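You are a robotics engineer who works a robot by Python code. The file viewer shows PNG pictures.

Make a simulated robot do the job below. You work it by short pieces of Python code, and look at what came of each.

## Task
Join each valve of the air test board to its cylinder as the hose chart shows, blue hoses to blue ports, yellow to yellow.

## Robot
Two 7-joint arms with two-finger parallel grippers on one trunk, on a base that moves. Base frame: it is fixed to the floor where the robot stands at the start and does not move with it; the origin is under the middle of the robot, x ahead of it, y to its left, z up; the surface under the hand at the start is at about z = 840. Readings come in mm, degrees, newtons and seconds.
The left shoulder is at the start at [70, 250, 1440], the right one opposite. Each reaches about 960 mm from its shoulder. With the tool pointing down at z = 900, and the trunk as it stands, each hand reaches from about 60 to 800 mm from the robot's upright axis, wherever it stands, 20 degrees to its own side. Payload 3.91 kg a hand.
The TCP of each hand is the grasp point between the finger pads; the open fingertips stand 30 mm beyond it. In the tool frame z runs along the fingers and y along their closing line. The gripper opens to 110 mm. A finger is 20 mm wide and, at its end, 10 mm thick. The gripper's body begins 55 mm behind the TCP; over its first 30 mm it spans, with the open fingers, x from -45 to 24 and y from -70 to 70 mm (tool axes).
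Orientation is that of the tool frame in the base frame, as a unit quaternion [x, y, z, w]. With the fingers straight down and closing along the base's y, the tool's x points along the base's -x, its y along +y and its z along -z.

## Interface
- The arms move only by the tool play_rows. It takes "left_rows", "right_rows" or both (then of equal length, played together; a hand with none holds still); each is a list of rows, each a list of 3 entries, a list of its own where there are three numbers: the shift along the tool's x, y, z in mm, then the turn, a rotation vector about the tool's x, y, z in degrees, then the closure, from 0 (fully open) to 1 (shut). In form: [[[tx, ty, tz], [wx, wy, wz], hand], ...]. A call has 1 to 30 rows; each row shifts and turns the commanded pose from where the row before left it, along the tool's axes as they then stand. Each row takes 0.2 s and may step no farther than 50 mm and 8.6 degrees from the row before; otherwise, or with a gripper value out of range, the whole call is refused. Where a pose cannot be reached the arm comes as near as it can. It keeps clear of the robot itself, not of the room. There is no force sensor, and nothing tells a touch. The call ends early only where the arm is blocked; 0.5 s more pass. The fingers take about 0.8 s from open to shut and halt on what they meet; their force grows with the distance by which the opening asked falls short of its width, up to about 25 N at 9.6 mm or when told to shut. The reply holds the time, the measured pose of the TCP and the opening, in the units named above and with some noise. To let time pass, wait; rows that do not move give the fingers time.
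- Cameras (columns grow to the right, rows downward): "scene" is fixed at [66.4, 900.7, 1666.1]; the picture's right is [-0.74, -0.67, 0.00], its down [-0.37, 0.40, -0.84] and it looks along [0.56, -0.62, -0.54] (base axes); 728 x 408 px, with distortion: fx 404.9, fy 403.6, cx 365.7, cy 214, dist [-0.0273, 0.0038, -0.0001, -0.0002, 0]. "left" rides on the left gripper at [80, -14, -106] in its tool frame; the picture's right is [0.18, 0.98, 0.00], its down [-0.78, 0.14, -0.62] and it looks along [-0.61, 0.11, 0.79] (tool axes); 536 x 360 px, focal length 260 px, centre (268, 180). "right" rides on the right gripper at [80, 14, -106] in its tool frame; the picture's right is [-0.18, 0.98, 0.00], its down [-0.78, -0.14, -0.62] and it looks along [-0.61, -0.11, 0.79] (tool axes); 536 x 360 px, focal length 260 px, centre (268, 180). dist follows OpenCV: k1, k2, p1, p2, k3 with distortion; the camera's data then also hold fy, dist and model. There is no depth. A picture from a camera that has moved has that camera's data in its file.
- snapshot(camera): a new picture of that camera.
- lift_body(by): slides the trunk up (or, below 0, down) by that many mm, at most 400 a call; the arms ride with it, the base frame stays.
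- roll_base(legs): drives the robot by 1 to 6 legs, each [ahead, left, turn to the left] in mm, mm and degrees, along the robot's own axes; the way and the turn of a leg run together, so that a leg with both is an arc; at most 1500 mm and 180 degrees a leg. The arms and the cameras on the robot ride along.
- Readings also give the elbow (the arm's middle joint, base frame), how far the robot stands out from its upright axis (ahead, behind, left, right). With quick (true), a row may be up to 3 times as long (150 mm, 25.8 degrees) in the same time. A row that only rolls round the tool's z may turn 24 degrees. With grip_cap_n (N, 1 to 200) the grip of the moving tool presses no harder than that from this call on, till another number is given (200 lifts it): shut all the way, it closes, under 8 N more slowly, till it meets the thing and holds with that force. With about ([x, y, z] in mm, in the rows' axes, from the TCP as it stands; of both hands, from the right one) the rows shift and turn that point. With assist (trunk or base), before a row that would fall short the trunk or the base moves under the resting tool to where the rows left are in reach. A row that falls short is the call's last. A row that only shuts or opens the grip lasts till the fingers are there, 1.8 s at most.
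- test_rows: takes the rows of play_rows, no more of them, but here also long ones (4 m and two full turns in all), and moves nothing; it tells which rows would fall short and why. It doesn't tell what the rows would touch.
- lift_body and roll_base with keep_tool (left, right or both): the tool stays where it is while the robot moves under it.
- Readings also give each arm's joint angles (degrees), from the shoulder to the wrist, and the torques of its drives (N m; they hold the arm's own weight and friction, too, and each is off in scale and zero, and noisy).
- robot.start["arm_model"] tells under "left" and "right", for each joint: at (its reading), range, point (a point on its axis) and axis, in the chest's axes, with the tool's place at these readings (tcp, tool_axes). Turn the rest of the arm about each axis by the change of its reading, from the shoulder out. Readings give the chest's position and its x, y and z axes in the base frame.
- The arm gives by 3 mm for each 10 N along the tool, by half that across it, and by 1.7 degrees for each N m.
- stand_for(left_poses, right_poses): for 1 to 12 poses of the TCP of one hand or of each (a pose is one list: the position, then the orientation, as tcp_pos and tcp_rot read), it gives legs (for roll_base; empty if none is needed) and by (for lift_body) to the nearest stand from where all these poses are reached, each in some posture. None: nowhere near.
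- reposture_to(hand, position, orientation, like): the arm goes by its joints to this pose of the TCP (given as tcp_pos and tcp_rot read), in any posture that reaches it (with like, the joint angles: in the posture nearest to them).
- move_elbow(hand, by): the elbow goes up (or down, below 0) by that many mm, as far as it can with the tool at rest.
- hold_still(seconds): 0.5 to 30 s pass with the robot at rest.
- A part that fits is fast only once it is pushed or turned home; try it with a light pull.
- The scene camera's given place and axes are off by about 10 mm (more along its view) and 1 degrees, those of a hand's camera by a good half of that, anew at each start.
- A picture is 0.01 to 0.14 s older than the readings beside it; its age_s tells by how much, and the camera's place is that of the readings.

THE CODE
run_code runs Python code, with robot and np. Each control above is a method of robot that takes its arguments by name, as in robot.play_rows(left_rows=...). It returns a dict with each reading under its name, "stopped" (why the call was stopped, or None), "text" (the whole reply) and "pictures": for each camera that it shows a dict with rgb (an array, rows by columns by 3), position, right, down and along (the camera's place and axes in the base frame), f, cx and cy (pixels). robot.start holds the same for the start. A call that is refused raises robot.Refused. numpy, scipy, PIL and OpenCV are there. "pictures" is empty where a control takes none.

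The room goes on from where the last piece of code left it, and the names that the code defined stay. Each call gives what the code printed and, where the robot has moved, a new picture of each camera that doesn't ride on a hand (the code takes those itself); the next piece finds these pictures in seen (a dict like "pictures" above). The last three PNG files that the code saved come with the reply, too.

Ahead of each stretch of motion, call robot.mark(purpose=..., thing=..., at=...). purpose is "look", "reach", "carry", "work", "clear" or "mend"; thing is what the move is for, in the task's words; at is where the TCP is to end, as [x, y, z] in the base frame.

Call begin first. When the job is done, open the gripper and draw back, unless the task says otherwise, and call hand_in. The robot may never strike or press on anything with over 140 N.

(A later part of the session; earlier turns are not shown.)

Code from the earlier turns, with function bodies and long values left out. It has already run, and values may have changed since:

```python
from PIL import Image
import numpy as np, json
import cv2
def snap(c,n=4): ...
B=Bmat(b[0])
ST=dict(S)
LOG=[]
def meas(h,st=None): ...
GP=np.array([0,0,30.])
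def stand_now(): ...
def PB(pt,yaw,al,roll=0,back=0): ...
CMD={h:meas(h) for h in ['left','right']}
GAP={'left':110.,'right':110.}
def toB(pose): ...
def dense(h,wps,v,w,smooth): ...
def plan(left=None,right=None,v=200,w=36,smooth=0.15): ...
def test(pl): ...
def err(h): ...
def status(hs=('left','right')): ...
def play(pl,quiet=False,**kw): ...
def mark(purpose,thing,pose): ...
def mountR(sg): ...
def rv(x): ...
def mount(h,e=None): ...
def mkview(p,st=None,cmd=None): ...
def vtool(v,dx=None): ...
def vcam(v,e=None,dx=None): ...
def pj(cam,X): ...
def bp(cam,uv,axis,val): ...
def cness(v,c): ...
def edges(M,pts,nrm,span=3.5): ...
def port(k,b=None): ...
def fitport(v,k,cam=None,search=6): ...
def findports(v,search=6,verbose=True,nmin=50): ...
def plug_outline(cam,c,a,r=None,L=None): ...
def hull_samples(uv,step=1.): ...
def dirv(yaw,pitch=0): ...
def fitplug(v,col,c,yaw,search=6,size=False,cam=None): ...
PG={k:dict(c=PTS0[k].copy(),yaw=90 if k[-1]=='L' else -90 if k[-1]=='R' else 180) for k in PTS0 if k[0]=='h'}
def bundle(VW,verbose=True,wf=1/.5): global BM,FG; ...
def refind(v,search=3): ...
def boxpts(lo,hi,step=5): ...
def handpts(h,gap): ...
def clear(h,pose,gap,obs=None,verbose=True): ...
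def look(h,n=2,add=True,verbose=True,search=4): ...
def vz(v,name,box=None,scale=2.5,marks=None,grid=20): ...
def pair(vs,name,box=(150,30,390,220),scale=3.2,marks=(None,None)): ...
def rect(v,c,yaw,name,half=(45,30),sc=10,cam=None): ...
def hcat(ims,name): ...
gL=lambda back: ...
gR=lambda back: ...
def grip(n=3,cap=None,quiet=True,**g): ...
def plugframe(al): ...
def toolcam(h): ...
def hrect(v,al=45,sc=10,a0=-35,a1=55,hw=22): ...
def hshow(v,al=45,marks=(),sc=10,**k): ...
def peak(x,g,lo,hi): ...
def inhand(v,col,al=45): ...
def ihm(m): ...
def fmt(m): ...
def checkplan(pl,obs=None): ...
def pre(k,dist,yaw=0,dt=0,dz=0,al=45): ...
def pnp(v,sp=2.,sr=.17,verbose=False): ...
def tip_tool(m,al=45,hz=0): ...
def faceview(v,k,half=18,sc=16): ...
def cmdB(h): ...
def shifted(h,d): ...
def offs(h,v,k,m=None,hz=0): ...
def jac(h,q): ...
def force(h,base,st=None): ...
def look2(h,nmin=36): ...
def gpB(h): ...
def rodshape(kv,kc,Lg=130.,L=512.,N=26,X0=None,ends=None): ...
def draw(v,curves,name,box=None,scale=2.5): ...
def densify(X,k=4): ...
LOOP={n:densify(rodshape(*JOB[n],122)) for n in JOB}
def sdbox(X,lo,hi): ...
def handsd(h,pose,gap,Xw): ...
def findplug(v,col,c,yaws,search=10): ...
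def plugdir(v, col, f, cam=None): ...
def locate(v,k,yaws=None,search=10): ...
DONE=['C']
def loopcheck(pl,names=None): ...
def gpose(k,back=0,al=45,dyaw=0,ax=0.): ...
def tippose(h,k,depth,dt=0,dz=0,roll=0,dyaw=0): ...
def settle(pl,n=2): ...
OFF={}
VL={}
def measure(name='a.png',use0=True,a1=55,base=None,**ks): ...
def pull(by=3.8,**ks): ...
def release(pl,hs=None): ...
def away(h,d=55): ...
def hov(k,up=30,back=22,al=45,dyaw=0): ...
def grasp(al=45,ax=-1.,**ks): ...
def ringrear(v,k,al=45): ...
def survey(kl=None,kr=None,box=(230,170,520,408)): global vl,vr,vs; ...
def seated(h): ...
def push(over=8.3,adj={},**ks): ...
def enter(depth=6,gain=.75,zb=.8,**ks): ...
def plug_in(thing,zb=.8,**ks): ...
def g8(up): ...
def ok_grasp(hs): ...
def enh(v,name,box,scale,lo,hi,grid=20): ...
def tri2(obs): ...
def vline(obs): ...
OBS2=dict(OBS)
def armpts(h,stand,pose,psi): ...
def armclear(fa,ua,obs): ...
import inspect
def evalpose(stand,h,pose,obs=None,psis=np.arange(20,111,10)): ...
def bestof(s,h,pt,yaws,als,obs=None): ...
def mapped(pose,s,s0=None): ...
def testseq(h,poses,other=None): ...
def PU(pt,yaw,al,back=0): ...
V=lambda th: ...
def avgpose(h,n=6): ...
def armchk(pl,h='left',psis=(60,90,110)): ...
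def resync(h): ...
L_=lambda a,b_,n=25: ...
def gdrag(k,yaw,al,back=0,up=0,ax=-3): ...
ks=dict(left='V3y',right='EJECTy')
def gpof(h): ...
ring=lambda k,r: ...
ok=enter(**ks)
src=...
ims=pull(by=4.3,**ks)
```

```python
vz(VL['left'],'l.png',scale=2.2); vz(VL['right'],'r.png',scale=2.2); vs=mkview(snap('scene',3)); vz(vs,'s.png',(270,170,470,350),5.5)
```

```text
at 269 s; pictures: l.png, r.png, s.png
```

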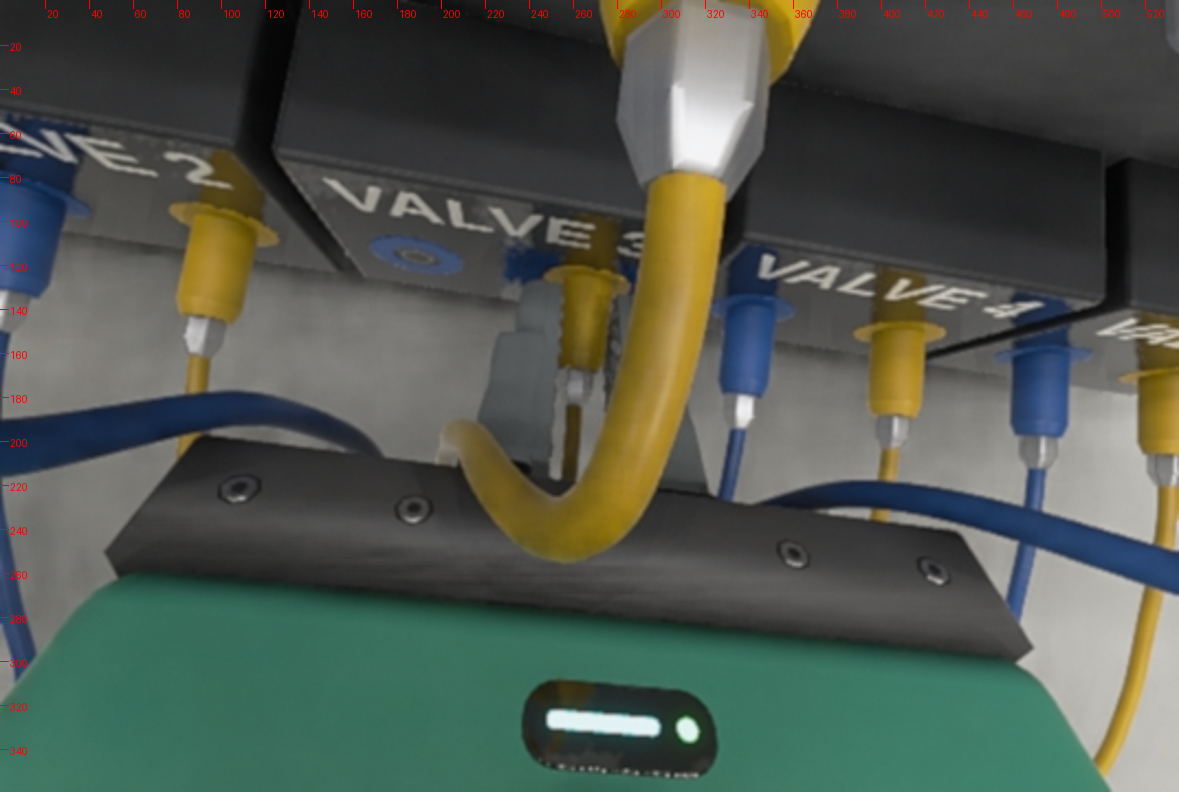

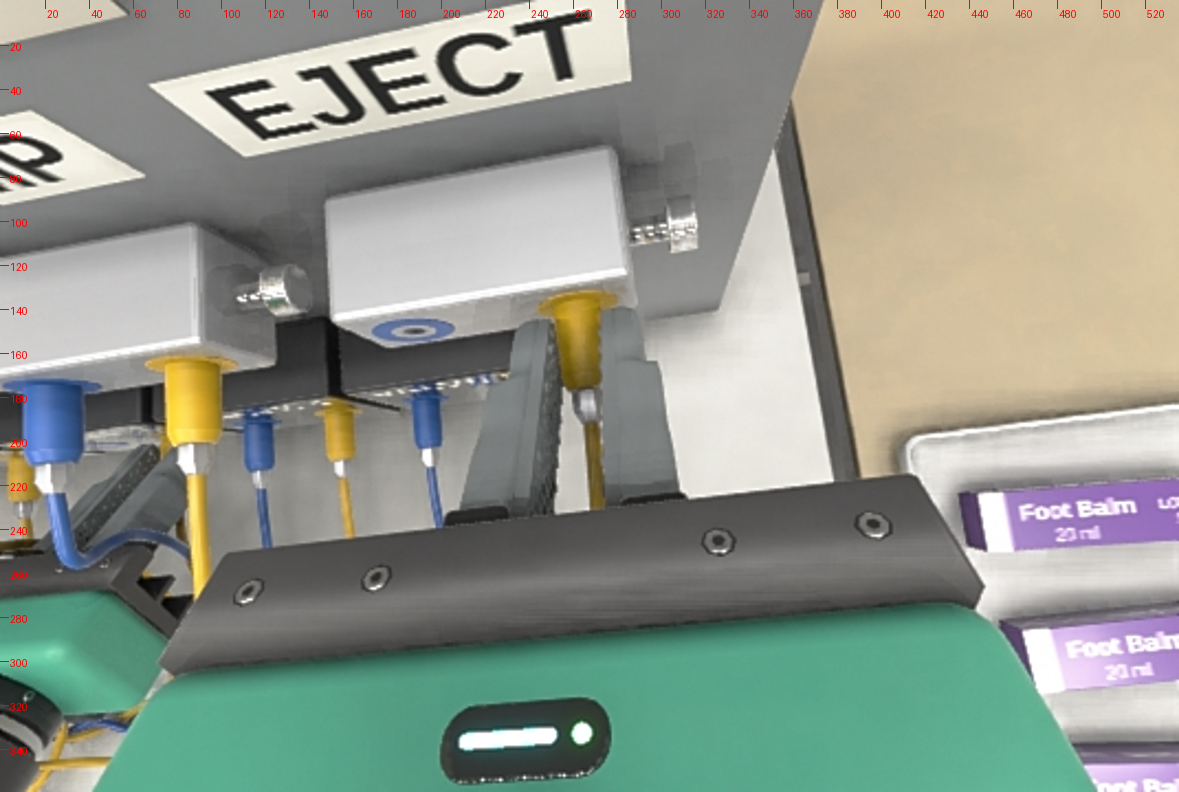

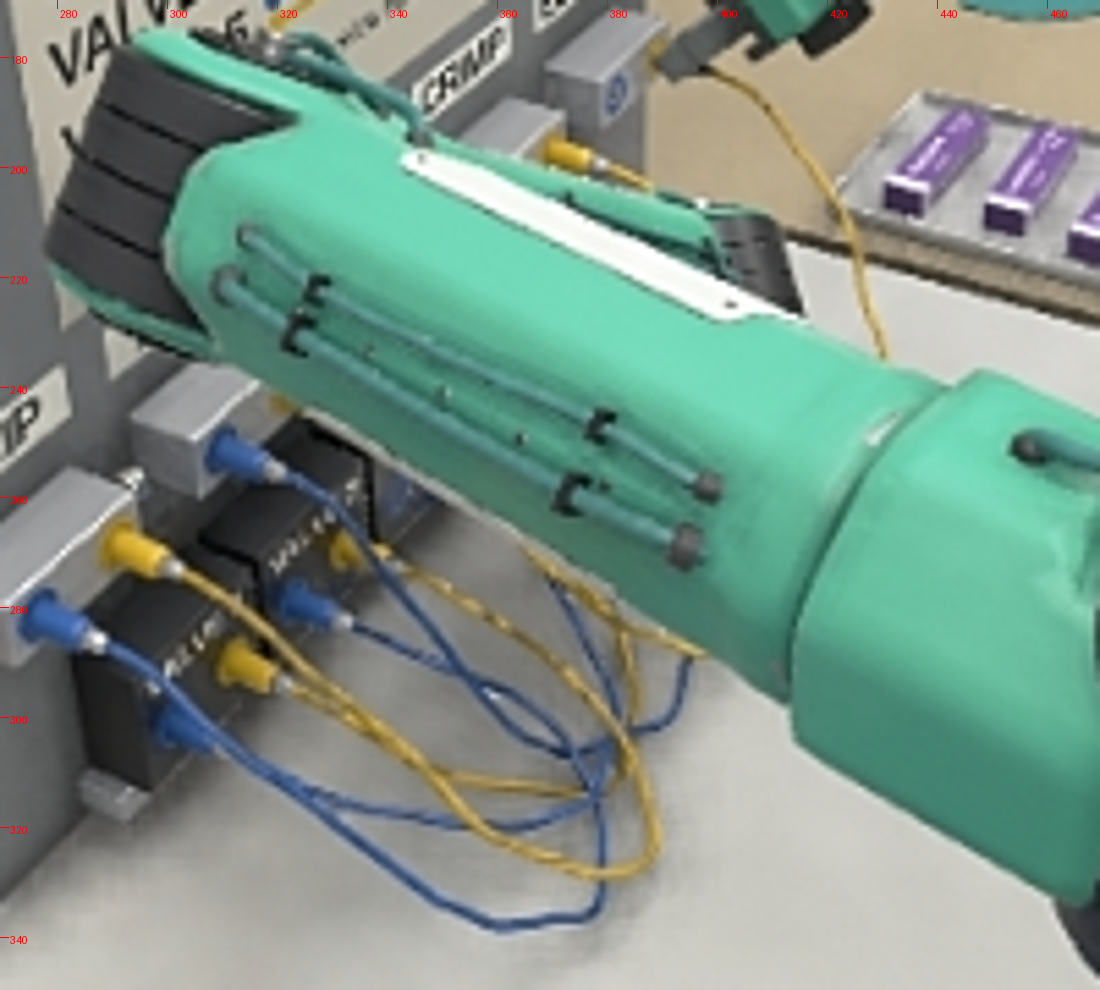

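```python
DONE.append('F') if 'F' in LOOP and 'F' not in DONE else None
print(DONE,list(LOOP))
PG['h9L']=dict(c=np.array([1054.2,401.5,848.7]),yaw=96)
def g9(back=0,up=0,yaw=-54,al=45,off=6,ax=3):
    c=PG['h9L']['c']+dirv(yaw)*ax+dirv(yaw-90)*off; return PU([c[0],c[1],849.6+up],yaw,al,back=back)
print(np.round(g9()[0]+g9()[1]@GP,1),[clear('left',g9(),46,{n:OBS2[n]})[0] for n in('wall','brace1','foot','tray','table')])
H9=g9(40,22)
Lw=[(away('left',60),30,110),(PB([665,52,1030],0,45),30,160),(PB([640,130,1120],10,55),30),(PU([700,380,1170],-85,85),30),(PU([790,505,1150],-68,66),34),(PU([910,490,1060],-58,54),42),(H9,46,130)]
WR=PB([585,-320,1050],-10,50)
Rw=[(away('right',55),30,110),(PB([680,-250,1080],-5,47),30,150),(WR,30,150)]+[(WR,30)]
pl=plan(left=Lw,v=220,w=38)
pr=plan(right=Rw,v=150)['right']; pl['right']=pr+[pr[-1]]*(len(pl['left'])-len(pr))
pl=settle(release(pl),1)
r=checkplan(pl,OBS2); loopcheck(pl); armchk(pl)
```

```text
['C', 'B', 'G', 'A', 'D', 'H', 'I', 'J', 'F'] ['A', 'B', 'C', 'D', 'E', 'F', 'G', 'H', 'I', 'J']
[1051.1  395.5  849.6] [(4.0, 'finger', 'wall'), (53.2, 'body', 'brace1'), (49.8, 'body', 'foot'), (60.2, 'cam', 'tray'), (0.6, 'finger', 'table')]
left clear ((8.0, 'finger', 'valves'), 1)
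right clear ((9.4, 'finger', 'EJECT'), 0)
hands apart 150 0
42 rows: every row is in reach
left loops [('B', (-20, 'body'), 3), ('A', (-3, 'body'), 2), ('I', (-6, 'body'), 4), ('F', (9, 'finger'), 0)]
right loops [('F', (9, 'finger'), 0)]
arm [(21, 'sign'), (17, 'sign'), (22, 'sign')]
at 269 s; pictures: scene
```

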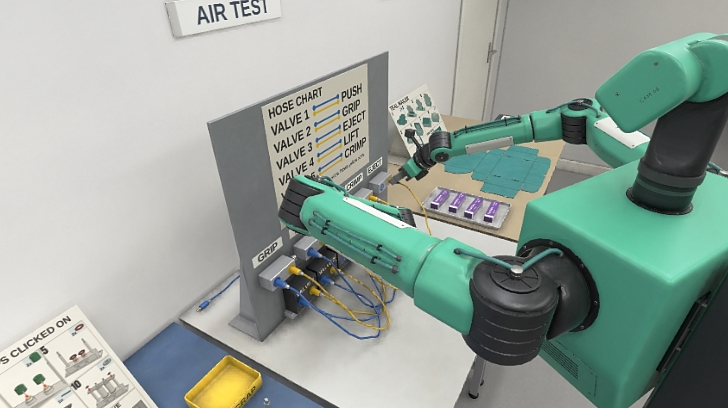

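```python
Lw=[(away('left',60),30,110),(PB([665,52,1030],0,45),30,160),(PB([645,110,1105],8,53),30,180)]
pl=release(plan(left=Lw,right=[(away('right',55),30,110),(PB([680,-250,1080],-5,47),30,160),(WR,30,160)],v=200,w=38))
r=checkplan(pl,OBS2)
if 'every row' in r['text']:
    mark('clear','yellow hose on valve 3 and EJECT',Lw[-1][0]); play(pl); survey()
```

```text
left clear ((8.0, 'finger', 'valves'), 1)
right clear ((9.4, 'finger', 'EJECT'), 0)
hands apart 150 0
14 rows: every row is in reach
left t=273.4 gp [ 645.  110. 1105.] err [-1.7 -0.9  2.3] [-0.2 -0.  -0. ] gap 29.6 q [ 109   27 -109  119   71  -96  -51]
right t=273.4 gp [ 585. -320. 1050.] err [-3.  -0.8 -0.4] [-0.2 -0.5  0. ] gap 30.2 q [ 102   51 -115  100   69  -39 -139]
at 273 s; pictures: scene, l.png, r.png, s.png
```

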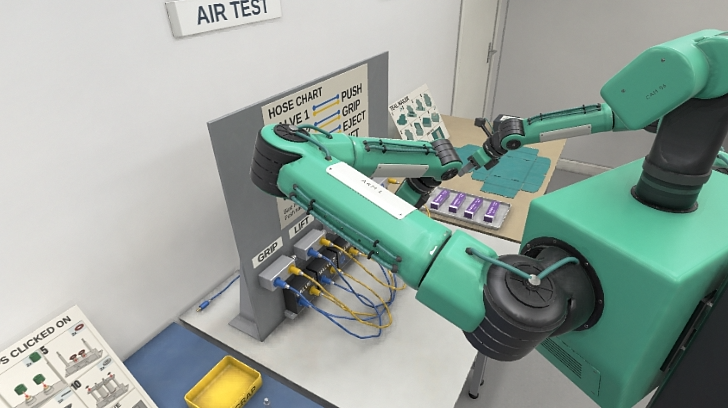

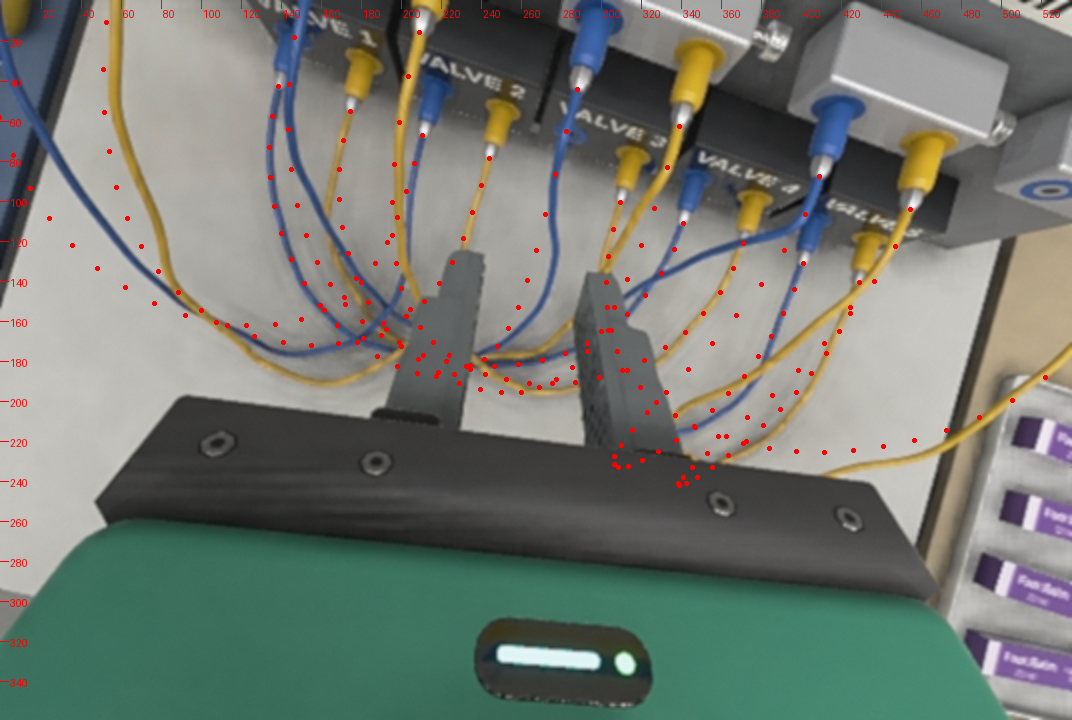

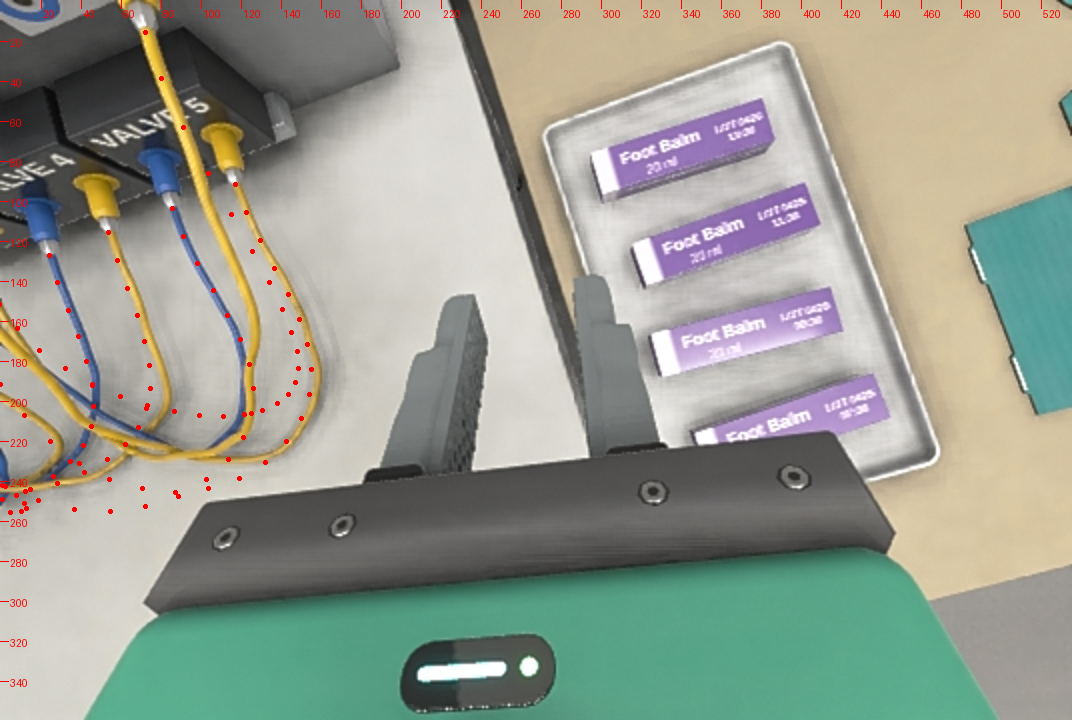

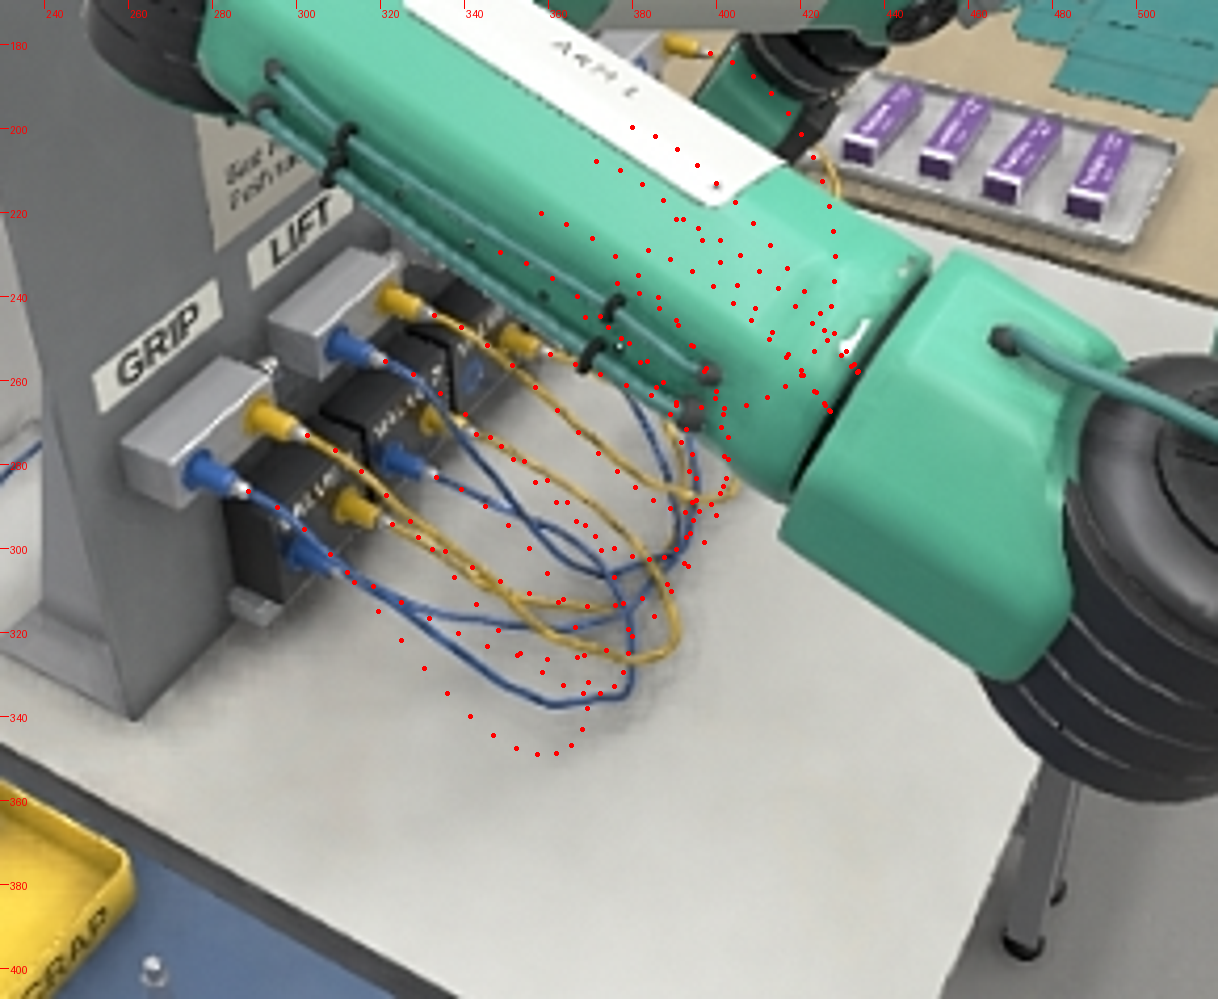

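```python
H9=g9(28,26)
Lw=[(PU([690,370,1170],-88,88),30),(PU([785,500,1160],-70,66),34),(PU([900,480,1080],-62,58),42),(H9,46,140)]
pl=settle(plan(left=Lw,v=220,w=38,smooth=.2),2)
r=checkplan(pl,OBS2); loopcheck(pl); armchk(pl)
if 'every row' in r['text']:
    mark('reach','blue hose behind the board',g9()); play(pl); print(B.T@np.array(ST['left_elbow']))
    vl=look2('left'); locate(vl,'h9L'); vz(vl,'l.png',scale=2.4)
    a=avgpose('left',1); m=meas('left'); print([np.round(B.T@(x[0]-CMD['left'][0]),1) for x in(a,m)])
```

```text
left clear ((15.7, 'finger', 'wall'), 30)
hands apart 295 0
33 rows: every row is in reach
left loops []
arm [(30, 'sign'), (24, 'sign'), (28, 'sign')]
left t=281.7 gp [1039.5  411.6  895.4] err [ 1.4 -1.7 -1.8] [-0.5  0.1  0. ] gap 46.0 q [  73   60 -100   52  143  -34  -64]
[ 621.47  638.88 1203.4 ]
h9L [1052.8  404.1  848.7] yaw 90.4 / 87.8 q 0.73 moved [-1.4  2.6]
left sd [0. 0. 0.] ['stopped', 'text', 'taken', 'pictures']
[array([ 0.4, -3.6, -0.5]), array([ 1.4, -1.7, -1.8])]
at 282 s; pictures: scene, l.png
```

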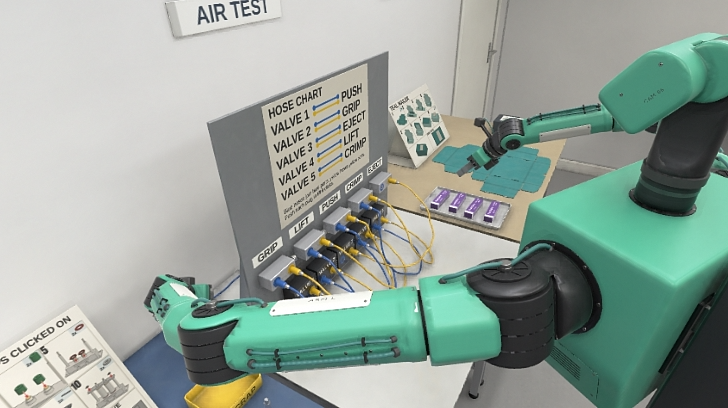

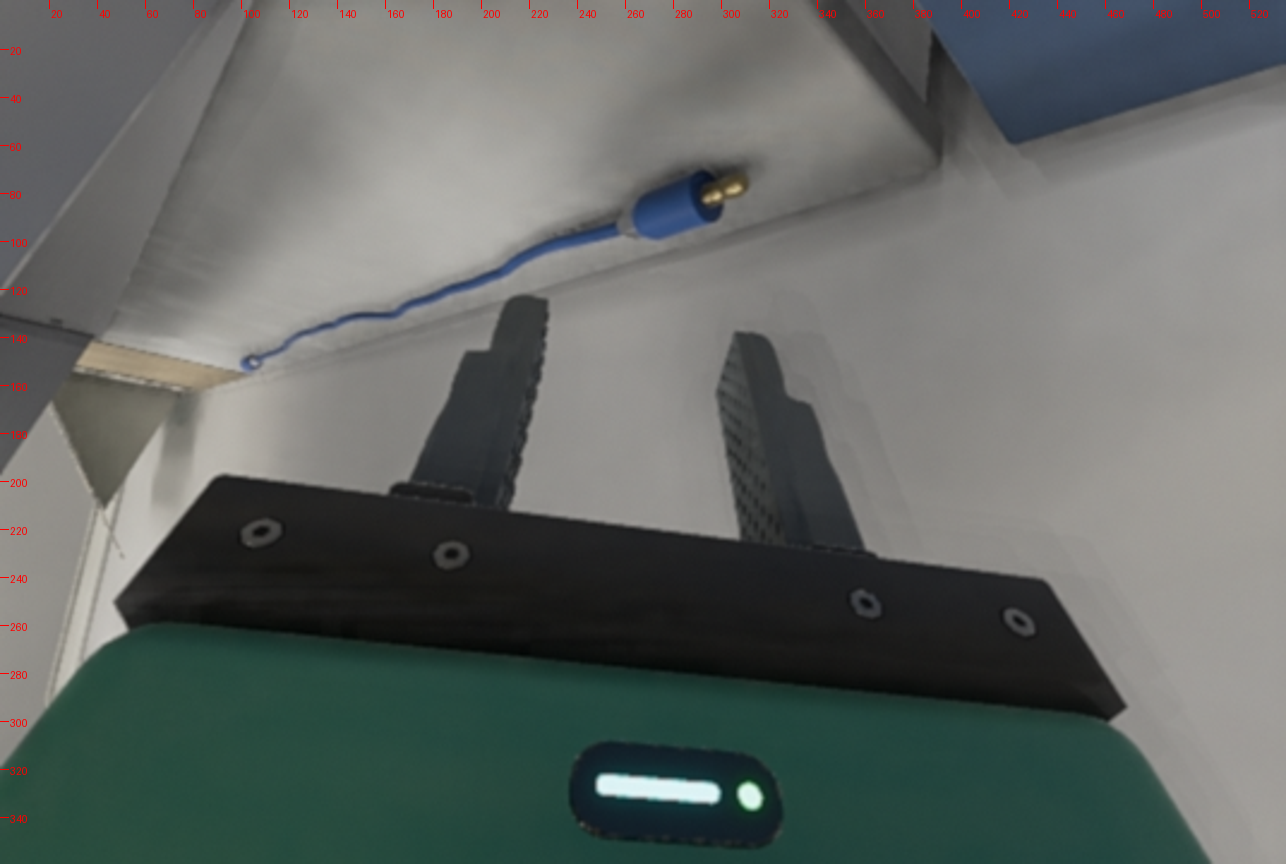

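```python
cam=vcam(vl)
for uv in[(391,69),(422,59),(330,89),(200,127)]: print(uv,bp(cam,uv,2,841.9).round(1))
c9=np.array([1053.4,403.,848.7]); PG['h9L']=dict(c=c9,yaw=90)
Ga=g9(yaw=-55,al=43,off=6.5,ax=2); Gb=PU([1041,398.5,849.6],-72,43)
pl=plan(left=[(g9(14,4,yaw=-55,al=43,off=6.5,ax=2),46,70),(Ga,46,40)],smooth=.1)
sv=dict(CMD); sg=dict(GAP); CMD['left']=pl['left'][-1][:2]
p2=plan(left=[(Gb,24,14)],smooth=.08,w=24)['left']; CMD.update(sv)
pl['left']+=p2+[(*p2[-1][:2],g) for g in(12,0,0)]
for x in pl['left']:
    P_=toB(x[:2]); H_=handpts('left',max(x[2],14)); print(np.round(P_[0]+P_[1]@GP,1),round(x[2]),{n:round(float((P_[0]+X@P_[1].T)[:,0].max()),1) for n,X in H_.items()},'camz',round((P_[0]+H_['cam']@P_[1].T)[:,2].min()))
r=checkplan(pl,OBS2); armchk(pl)
```

```text
(391, 69) [1081.7  466.5  841.9]
(422, 59) [1081.2  483.3  841.9]
(330, 89) [1083.5  422.7  841.9]
(200, 127) [1081.5  234.5  841.9]
[1039.9  411.   892. ] 46 {'finger': 1070.7, 'body': 1066.0, 'wrist': 1016.3, 'cam': 953.3} camz 915
[1041.1  409.2  881.9] 46 {'finger': 1072.0, 'body': 1067.0, 'wrist': 1017.4, 'cam': 954.9} camz 904
[1042.6  407.1  870.1] 46 {'finger': 1073.5, 'body': 1068.2, 'wrist': 1018.7, 'cam': 956.8} camz 890
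[1044.3  404.7  861.8] 46 {'finger': 1075.2, 'body': 1069.7, 'wrist': 1020.3, 'cam': 958.7} camz 880
[1046.7  401.3  855.5] 46 {'finger': 1077.6, 'body': 1072.0, 'wrist': 1022.6, 'cam': 961.1} camz 874
[1048.6  398.5  850.9] 46 {'finger': 1079.6, 'body': 1074.0, 'wrist': 1024.6, 'cam': 963.1} camz 869
[1049.2  397.6  849.6] 46 {'finger': 1080.2, 'body': 1074.6, 'wrist': 1025.2, 'cam': 963.7} camz 868
[1048.3  397.6  849.6] 44 {'finger': 1078.6, 'body': 1075.6, 'wrist': 1027.6, 'cam': 967.5} camz 868
[1046.3  397.8  849.6] 38 {'finger': 1075.0, 'body': 1077.6, 'wrist': 1032.5, 'cam': 975.5} camz 868
[1044.   398.   849.6] 32 {'finger': 1070.4, 'body': 1079.6, 'wrist': 1038.1, 'cam': 985.0} camz 868
[1041.9  398.3  849.6] 26 {'finger': 1065.9, 'body': 1081.1, 'wrist': 1045.0, 'cam': 993.5} camz 868
[1041.   398.5  849.6] 24 {'finger': 1064.0, 'body': 1081.7, 'wrist': 1048.6, 'cam': 997.4} camz 868
[1041.   398.5  849.6] 12 {'finger': 1059.3, 'body': 1081.7, 'wrist': 1048.6, 'cam': 997.4} camz 868
[1041.   398.5  849.6] 0 {'finger': 1059.3, 'body': 1081.7, 'wrist': 1048.6, 'cam': 997.4} camz 868
[1041.   398.5  849.6] 0 {'finger': 1059.3, 'body': 1081.7, 'wrist': 1048.6, 'cam': 997.4} camz 868
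left clear ((0.4, 'finger', 'table'), 6)
hands apart 802 0
15 rows: every row is in reach
arm [(37, 'post'), (32, 'sign'), (32, 'sign')]
at 282 s; pictures: scene
```

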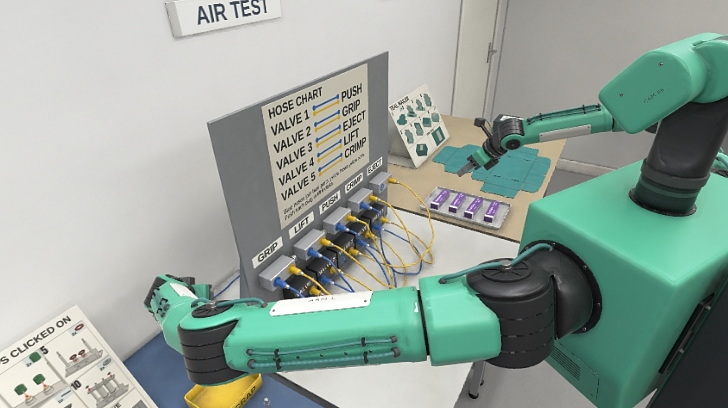

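```python
Ga=g9(0,.9,yaw=-55,al=43,off=6.3,ax=2)
pl=plan(left=[(g9(14,5,yaw=-55,al=43,off=6.3,ax=2),46,70),(Ga,46,40)],smooth=.1)
play(pl); vl=look2('left'); locate(vl,'h9L',search=6); vz(vl,'l.png',(140,40,460,260),4)
```

```text
left t=283.4 gp [1049.4  397.7  850.5] err [ 0.9 -2.4  0.2] [-0.2  0.2  0. ] gap 46.0 q [ 62  54 -85  41 142 -37 -72]
h9L [1052.2  399.9  848.7] yaw 69.2 / 85.4 q 0.47 moved [-1.2 -3.1]
at 283 s; pictures: scene, l.png
```

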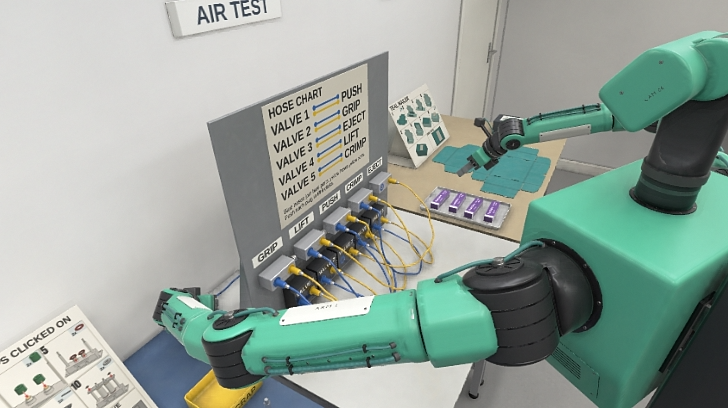

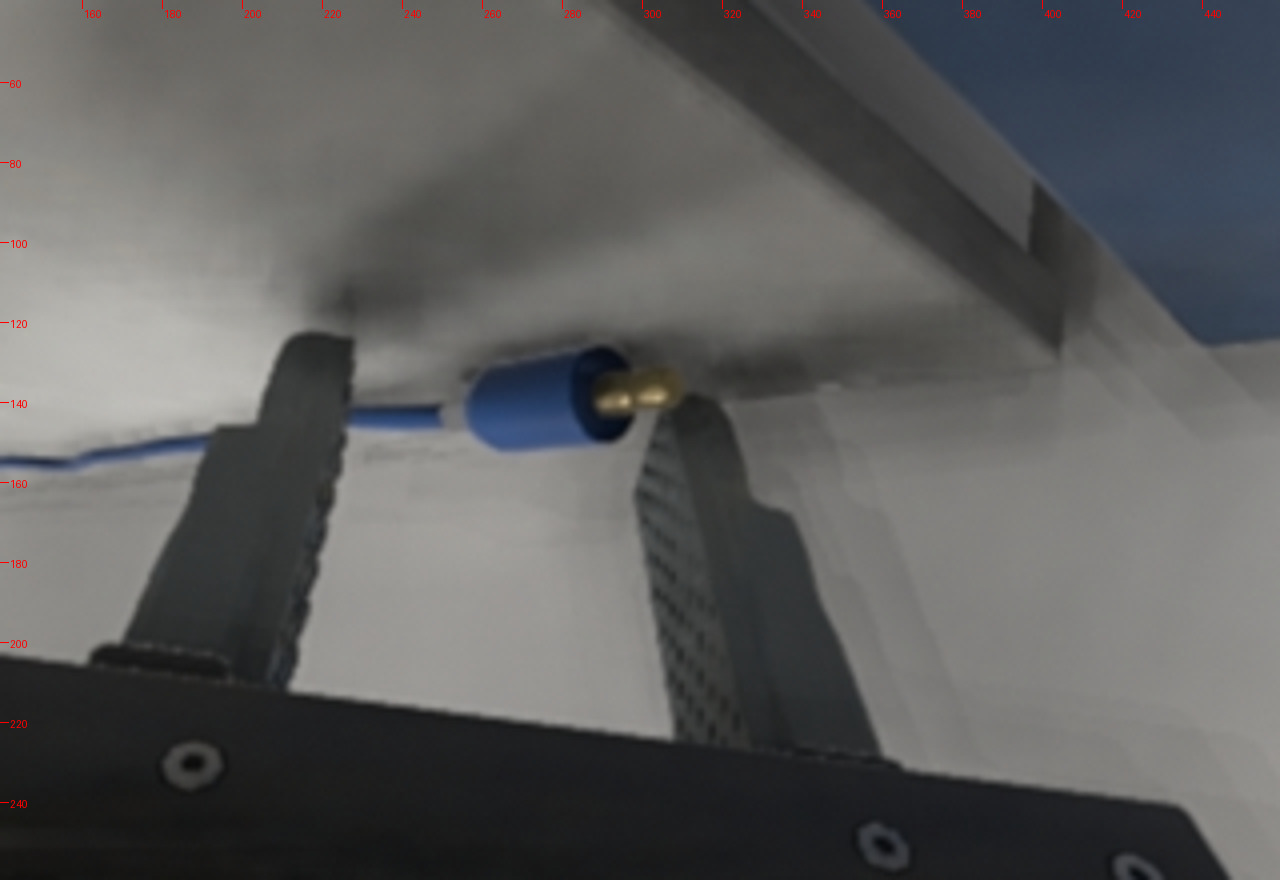

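```python
PG['h9L']=dict(c=c9,yaw=90)
Gb=PU([1038.5,399,850.3],-71,43)
p2=plan(left=[(Gb,22,16)],smooth=.08,w=24)['left']; pl={'left':p2+[(*p2[-1][:2],g) for g in(12,0,0)]}
print(max((toB(x[:2])[0]+np.concatenate(list(handpts('left',max(x[2],14)).values()))@toB(x[:2])[1].T)[:,0].max() for x in pl['left']))
play(pl); vl=look2('left'); vz(vl,'l.png',(140,40,460,260),4)
```

```text
1078.6976640982775
left t=286.5 gp [1038.5  399.   850.3] err [ 0.7 -1.2 -0.4] [-0.3  0.2 -0.3] gap 13.4 q [ 62  46 -77  22 142 -60 -91]
at 287 s; pictures: scene, l.png
```

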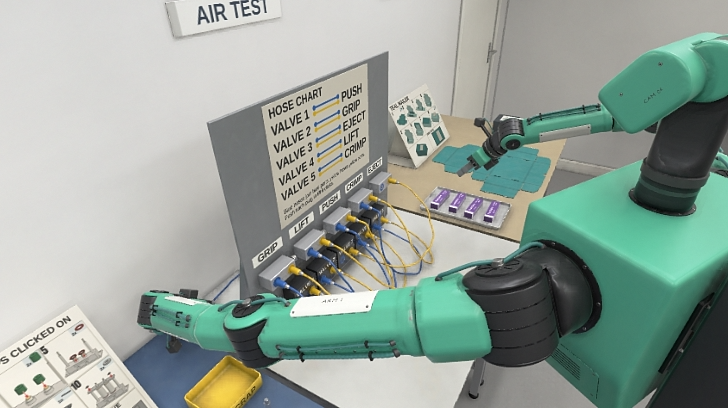

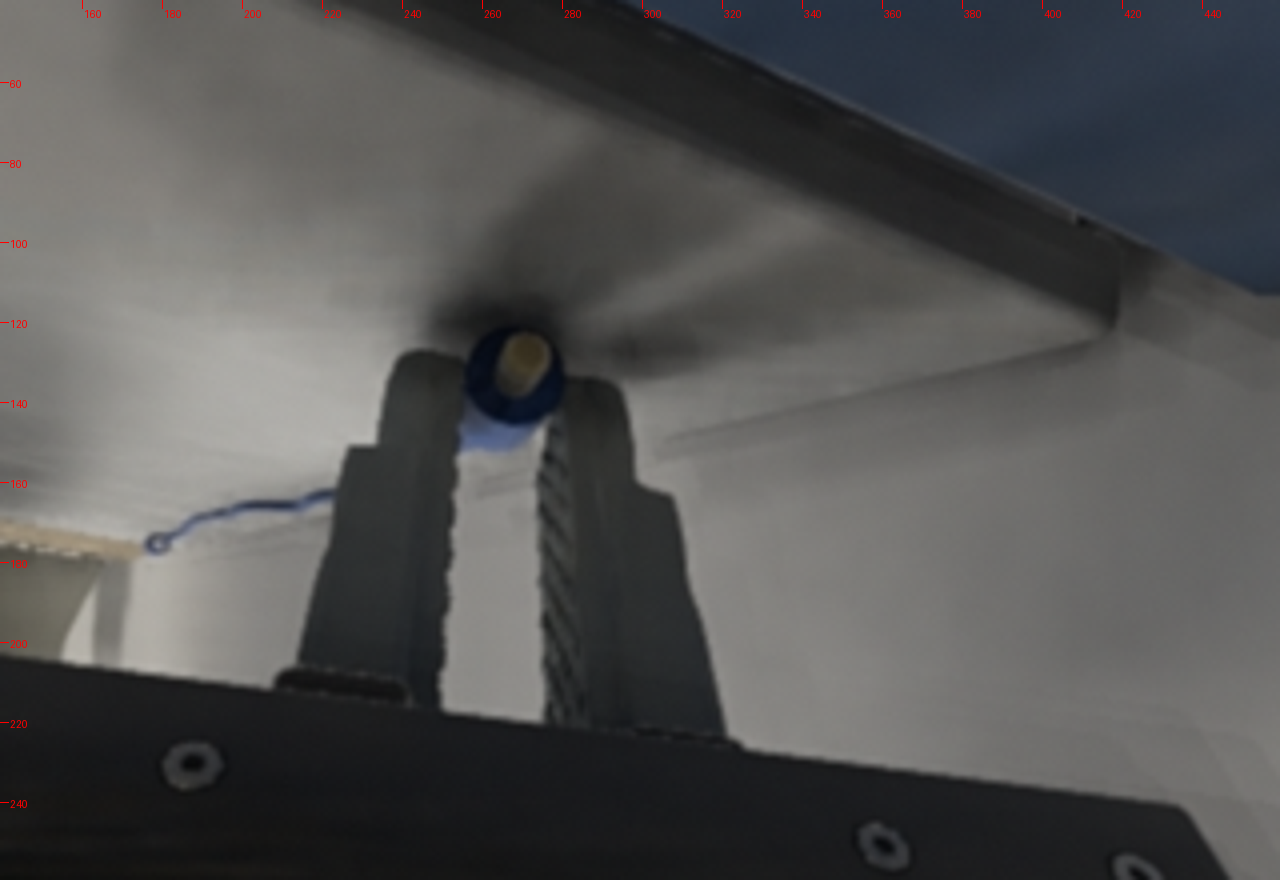

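```python
TOP=PU([960,540,1405],-72,45)
pl=plan(left=[(PU([1025,412,885],-73,44),None,110),(PU([1000,460,1050],-80,45),None),(PU([985,515,1270],-76,45),None),(TOP,None,100)],v=200,smooth=.25)
r=checkplan(pl,OBS2); armchk(pl)
if 'every row' in r['text']:
    mark('carry','blue hose to the front of the board',PU([480,415,849],-100,45))
    play(settle(pl,1)); print(B.T@np.array(ST['left_elbow']),np.round(stand_now(),1))
    ims=[snap('scene',1) for i in range(5)]; v=mkview(ims[-1]); k=np.argmin([p['rgb'][...,0] for p in ims],0)
    v['rgb']=np.take_along_axis(np.array([p['rgb'] for p in ims]),k[None,...,None],0)[0]
    gp=gpof('left'); draw(v,[(np.linspace(gp+dirv(-72)*o+[0,0,-100],gp+dirv(-72)*o+[0,0,-530],12),c) for o,c in((50,'red'),(100,'cyan'))],'s.png',(80,110,280,345),4.2)
```

```text
left clear ((4.3, 'finger', 'table'), 0)
hands apart 814 0
23 rows: every row is in reach
arm [(3, 'sign'), (5, 'sign'), (10, 'sign')]
left t=291.7 gp [ 960.  540. 1405.] err [-1.9  3.8 -0. ] [-0.3 -0.  -0.3] gap 13.4 q [ 117   65  -73   41  108 -103  -54]
[ 595.61  671.97 1358.2 ] [  90.3  271.5 1268.5  -30.9]
at 293 s; pictures: scene, s.png
```

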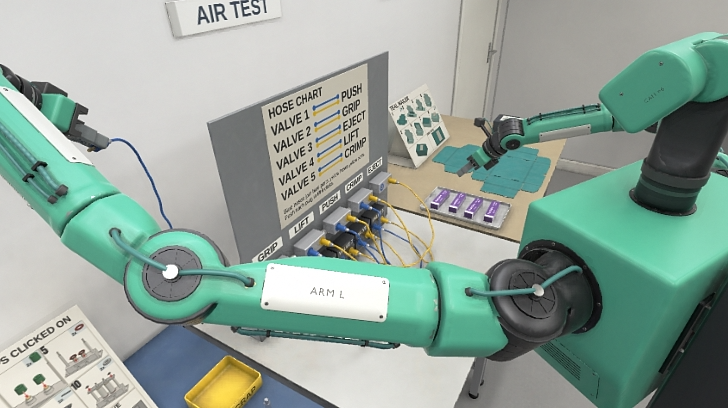

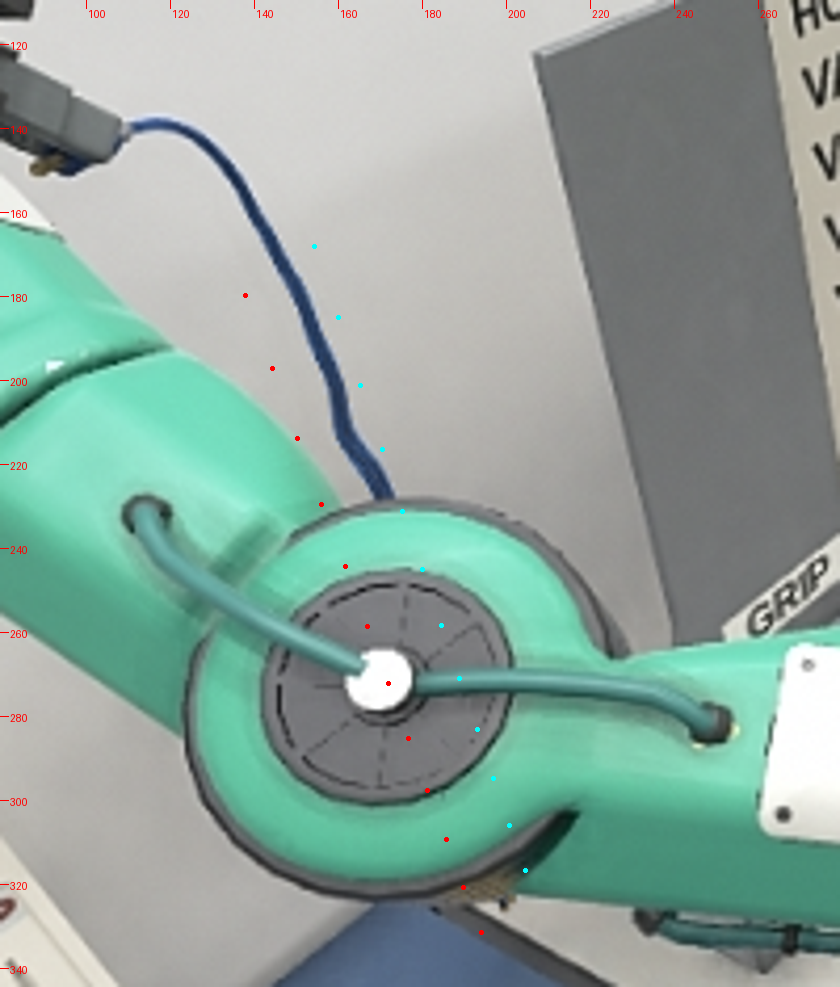

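```python
for r in LOG[-22:]: print(r.get('time_s'),r['robot x, y, heading'],r['chest position'],np.round(np.degrees(np.arctan2(r['chest axes'][0][1],r['chest axes'][0][0])),2),r['left_joint torques'],r['stopped'])
vs2=mkview(snap('scene',3)); s0v=np.asarray(robot.start['pictures']['scene']['rgb'],float)
a=Image.fromarray(np.concatenate([s0v[280:408,0:290],vs2['rgb'][280:408,0:290]],0).astype('uint8')); a.resize((a.width*4,a.height*4),Image.LANCZOS).save('s.png')
g=lambda im,b:cv2.cvtColor(im[b[1]:b[3],b[0]:b[2]].astype('uint8'),cv2.COLOR_RGB2GRAY).astype(np.float32)
import cv2
for n,b_ in(('sign',(0,305,110,408)),('tray',(190,372,265,408)),('chart',(262,65,370,200))): print(n,cv2.phaseCorrelate(g(s0v,b_),g(vs2['rgb'],b_)))
```

```text
199.1 [53.7, 60.8, 11.8] [59.4, 59.0, 1376.3] 11.94 [23.8, -0.09, 7.03, -1.6, -0.2, -0.59, -0.16] None
206.5 [53.4, 60.8, 11.8] [54.3, 62.4, 1372.9] 11.94 [7.96, -6.81, 8.4, -2.1, 0.03, 0.14, -0.19] None
208.9 [30.6, 284.6, -18.8] [33.8, 285.2, 1373.8] -19.01 [7.6, -7.23, 8.18, -1.7, 0.06, 0.28, -0.25] None
210.7 [30.6, 284.5, -18.8] [32.3, 284.3, 1271.4] -19.01 [7.3, -5.78, 8.03, -1.66, -0.05, 0.35, -0.25] None
214.2 [30.6, 284.5, -18.8] [35.1, 284.0, 1269.8] -19.02 [20.41, 0.8, 7.5, -1.58, 0.36, 0.05, -0.12] None
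216.1 [30.5, 284.5, -18.8] [35.1, 283.7, 1269.8] -19.01 [22.88, 8.35, 4.57, -1.15, 0.5, -0.02, -0.15] None
218.7 [30.6, 284.5, -18.8] [34.9, 283.6, 1269.9] -19.01 [22.3, 8.51, 3.93, -1.37, 0.47, -0.11, -0.2] None
223.6 [30.6, 284.5, -18.8] [35.0, 283.3, 1272.5] -19.01 [15.89, -11.34, 5.34, 1.91, 0.71, 0.45, -0.27] None
242.2 [30.6, 284.5, -18.8] [33.6, 282.5, 1269.3] -19.01 [19.83, 0.2, 8.21, -6.37, -0.07, 0.69, -0.25] None
249.7 [30.6, 284.5, -18.8] [32.8, 284.4, 1271.9] -19.01 [3.08, 7.08, 4.68, 3.85, 0.31, -0.08, -0.25] None
255.0 [30.6, 284.5, -18.8] [34.1, 284.9, 1268.6] -19.01 [15.75, 2.79, 5.35, 3.71, 0.3, -0.72, -0.2] None
258.1 [30.6, 284.5, -18.8] [34.5, 283.4, 1273.0] -19.01 [16.05, 3.06, 4.97, 4.14, 0.35, -0.81, -0.2] None
264.6 [30.6, 284.5, -18.8] [35.5, 281.9, 1267.3] -19.01 [25.02, 0.72, 7.79, -1.54, -0.69, -0.59, -0.19] None
266.2 [30.5, 284.5, -18.8] [35.2, 283.1, 1268.8] -19.01 [27.15, 1.5, 8.46, -3.05, -1.28, -0.58, -0.27] None
268.0 [30.3, 284.5, -18.8] [30.1, 282.9, 1267.2] -19.04 [29.92, 3.33, 9.02, -7.77, -2.94, -0.57, -0.33] None
269.1 [27.8, 285.4, -18.9] [39.1, 282.0, 1268.2] -18.96 [24.14, -1.26, 8.89, 1.34, 0.17, -0.06, -0.22] None
273.4 [34.7, 282.5, -19.3] [34.0, 282.2, 1272.0] -19.01 [21.54, 0.68, 8.28, -2.13, -0.56, -0.42, -0.23] None
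278.1 [34.7, 282.5, -19.3] [34.2, 284.7, 1270.4] -19.01 [9.76, -7.03, 8.98, -1.31, 0.04, 0.13, -0.16] None
281.7 [34.6, 282.5, -19.3] [35.0, 284.2, 1268.5] -19.01 [19.92, 6.59, 7.11, -2.31, 0.21, 0.26, -0.19] None
283.4 [34.7, 282.5, -19.3] [35.5, 282.5, 1269.8] -19.01 [20.55, 10.64, 6.14, -0.84, 0.41, 0.24, -0.2] None
286.5 [34.7, 282.5, -19.3] [35.0, 284.6, 1268.2] -19.01 [21.68, 10.4, 4.31, -0.31, 0.71, -0.05, -0.24] None
291.7 [34.7, 282.5, -19.3] [33.7, 284.1, 1268.5] -19.01 [16.34, -10.13, 5.41, 2.8, 0.69, 0.35, -0.18] None
sign ((0.010084154052705685, 0.0037591515202350934), 0.9854522430556424)
tray ((0.4596439268259047, 0.11326947543998145), 0.996077785315337)
chart ((0.03497524036228583, 0.5686631390185823), 0.6238197074832577)
at 294 s; pictures: s.png
```

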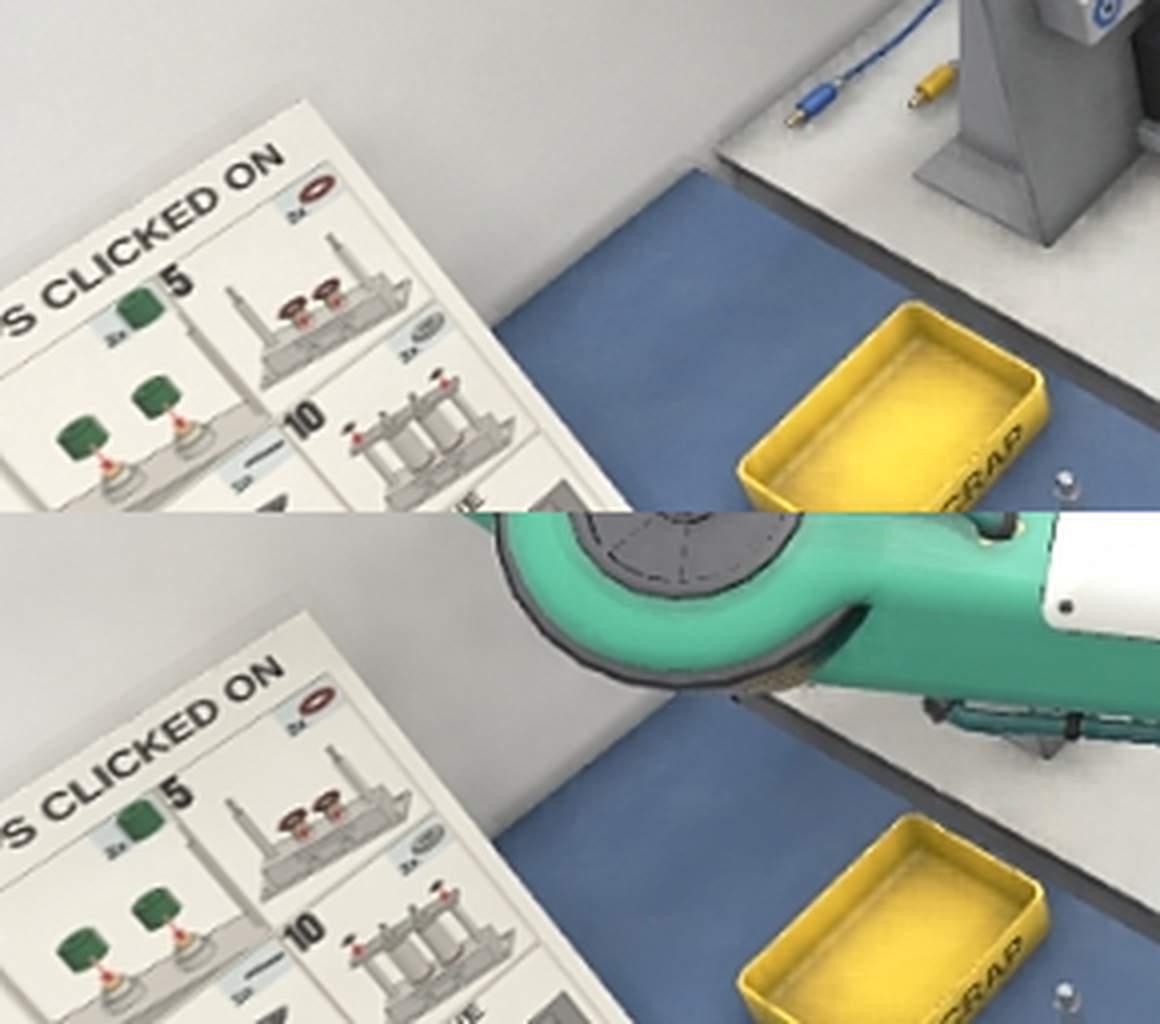

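```python
CARRY=[PU([830,555,1440],-78,45),PU([630,555,1440],-96,45),PU([520,440,1435],-112,45),PU([500,200,1425],-108,45),PU([485,-70,1410],-100,45)]
LAYP=[PU([485,-55,1375],-100,45),PU([492,120,1230],-112,45),PU([502,240,1110],-120,45),PU([502,350,990],-118,45),PU([497,402,895],-108,45),PU([494,415,852],-102,43)]
pl=plan(left=[(p,None) for p in CARRY],v=225,smooth=.42)
r=checkplan(pl,OBS2); armchk(pl); t2=testseq('left',CARRY+LAYP); print(t2)
s=np.array(stand_now()); print([round(evalpose(s,'left',p)[0]) for p in CARRY+LAYP])
Xr=cmdB('right')[0]+np.concatenate(list(handpts('right',30).values()))@cmdB('right')[1].T; print('right hand to hanging line',np.hypot(Xr[:,0]-470,Xr[:,1]+154).min())
if 'every row' in r['text'] and 'every row' in t2:
    play(pl); vr=look2('right'); vz(vr,'r.png',scale=2)
```

```text
left clear ((91.1, 'body', 'wall'), 0)
hands apart 240 28
29 rows: every row is in reach
arm [(81, 'board'), (111, 'board'), (125, 'wall')]
every row is in reach
[12, -3, 10, 25, 45, 39, 13, 6, 8, 14, 18]
right hand to hanging line 88.63818661491204
left t=300.5 gp [ 485.  -70. 1410.] err [-0.4  3.1  3.3] [-0.2 -0.1 -0.1] gap 13.4 q [123  26 -84 100 114 -59  12]
at 301 s; pictures: scene, r.png
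```

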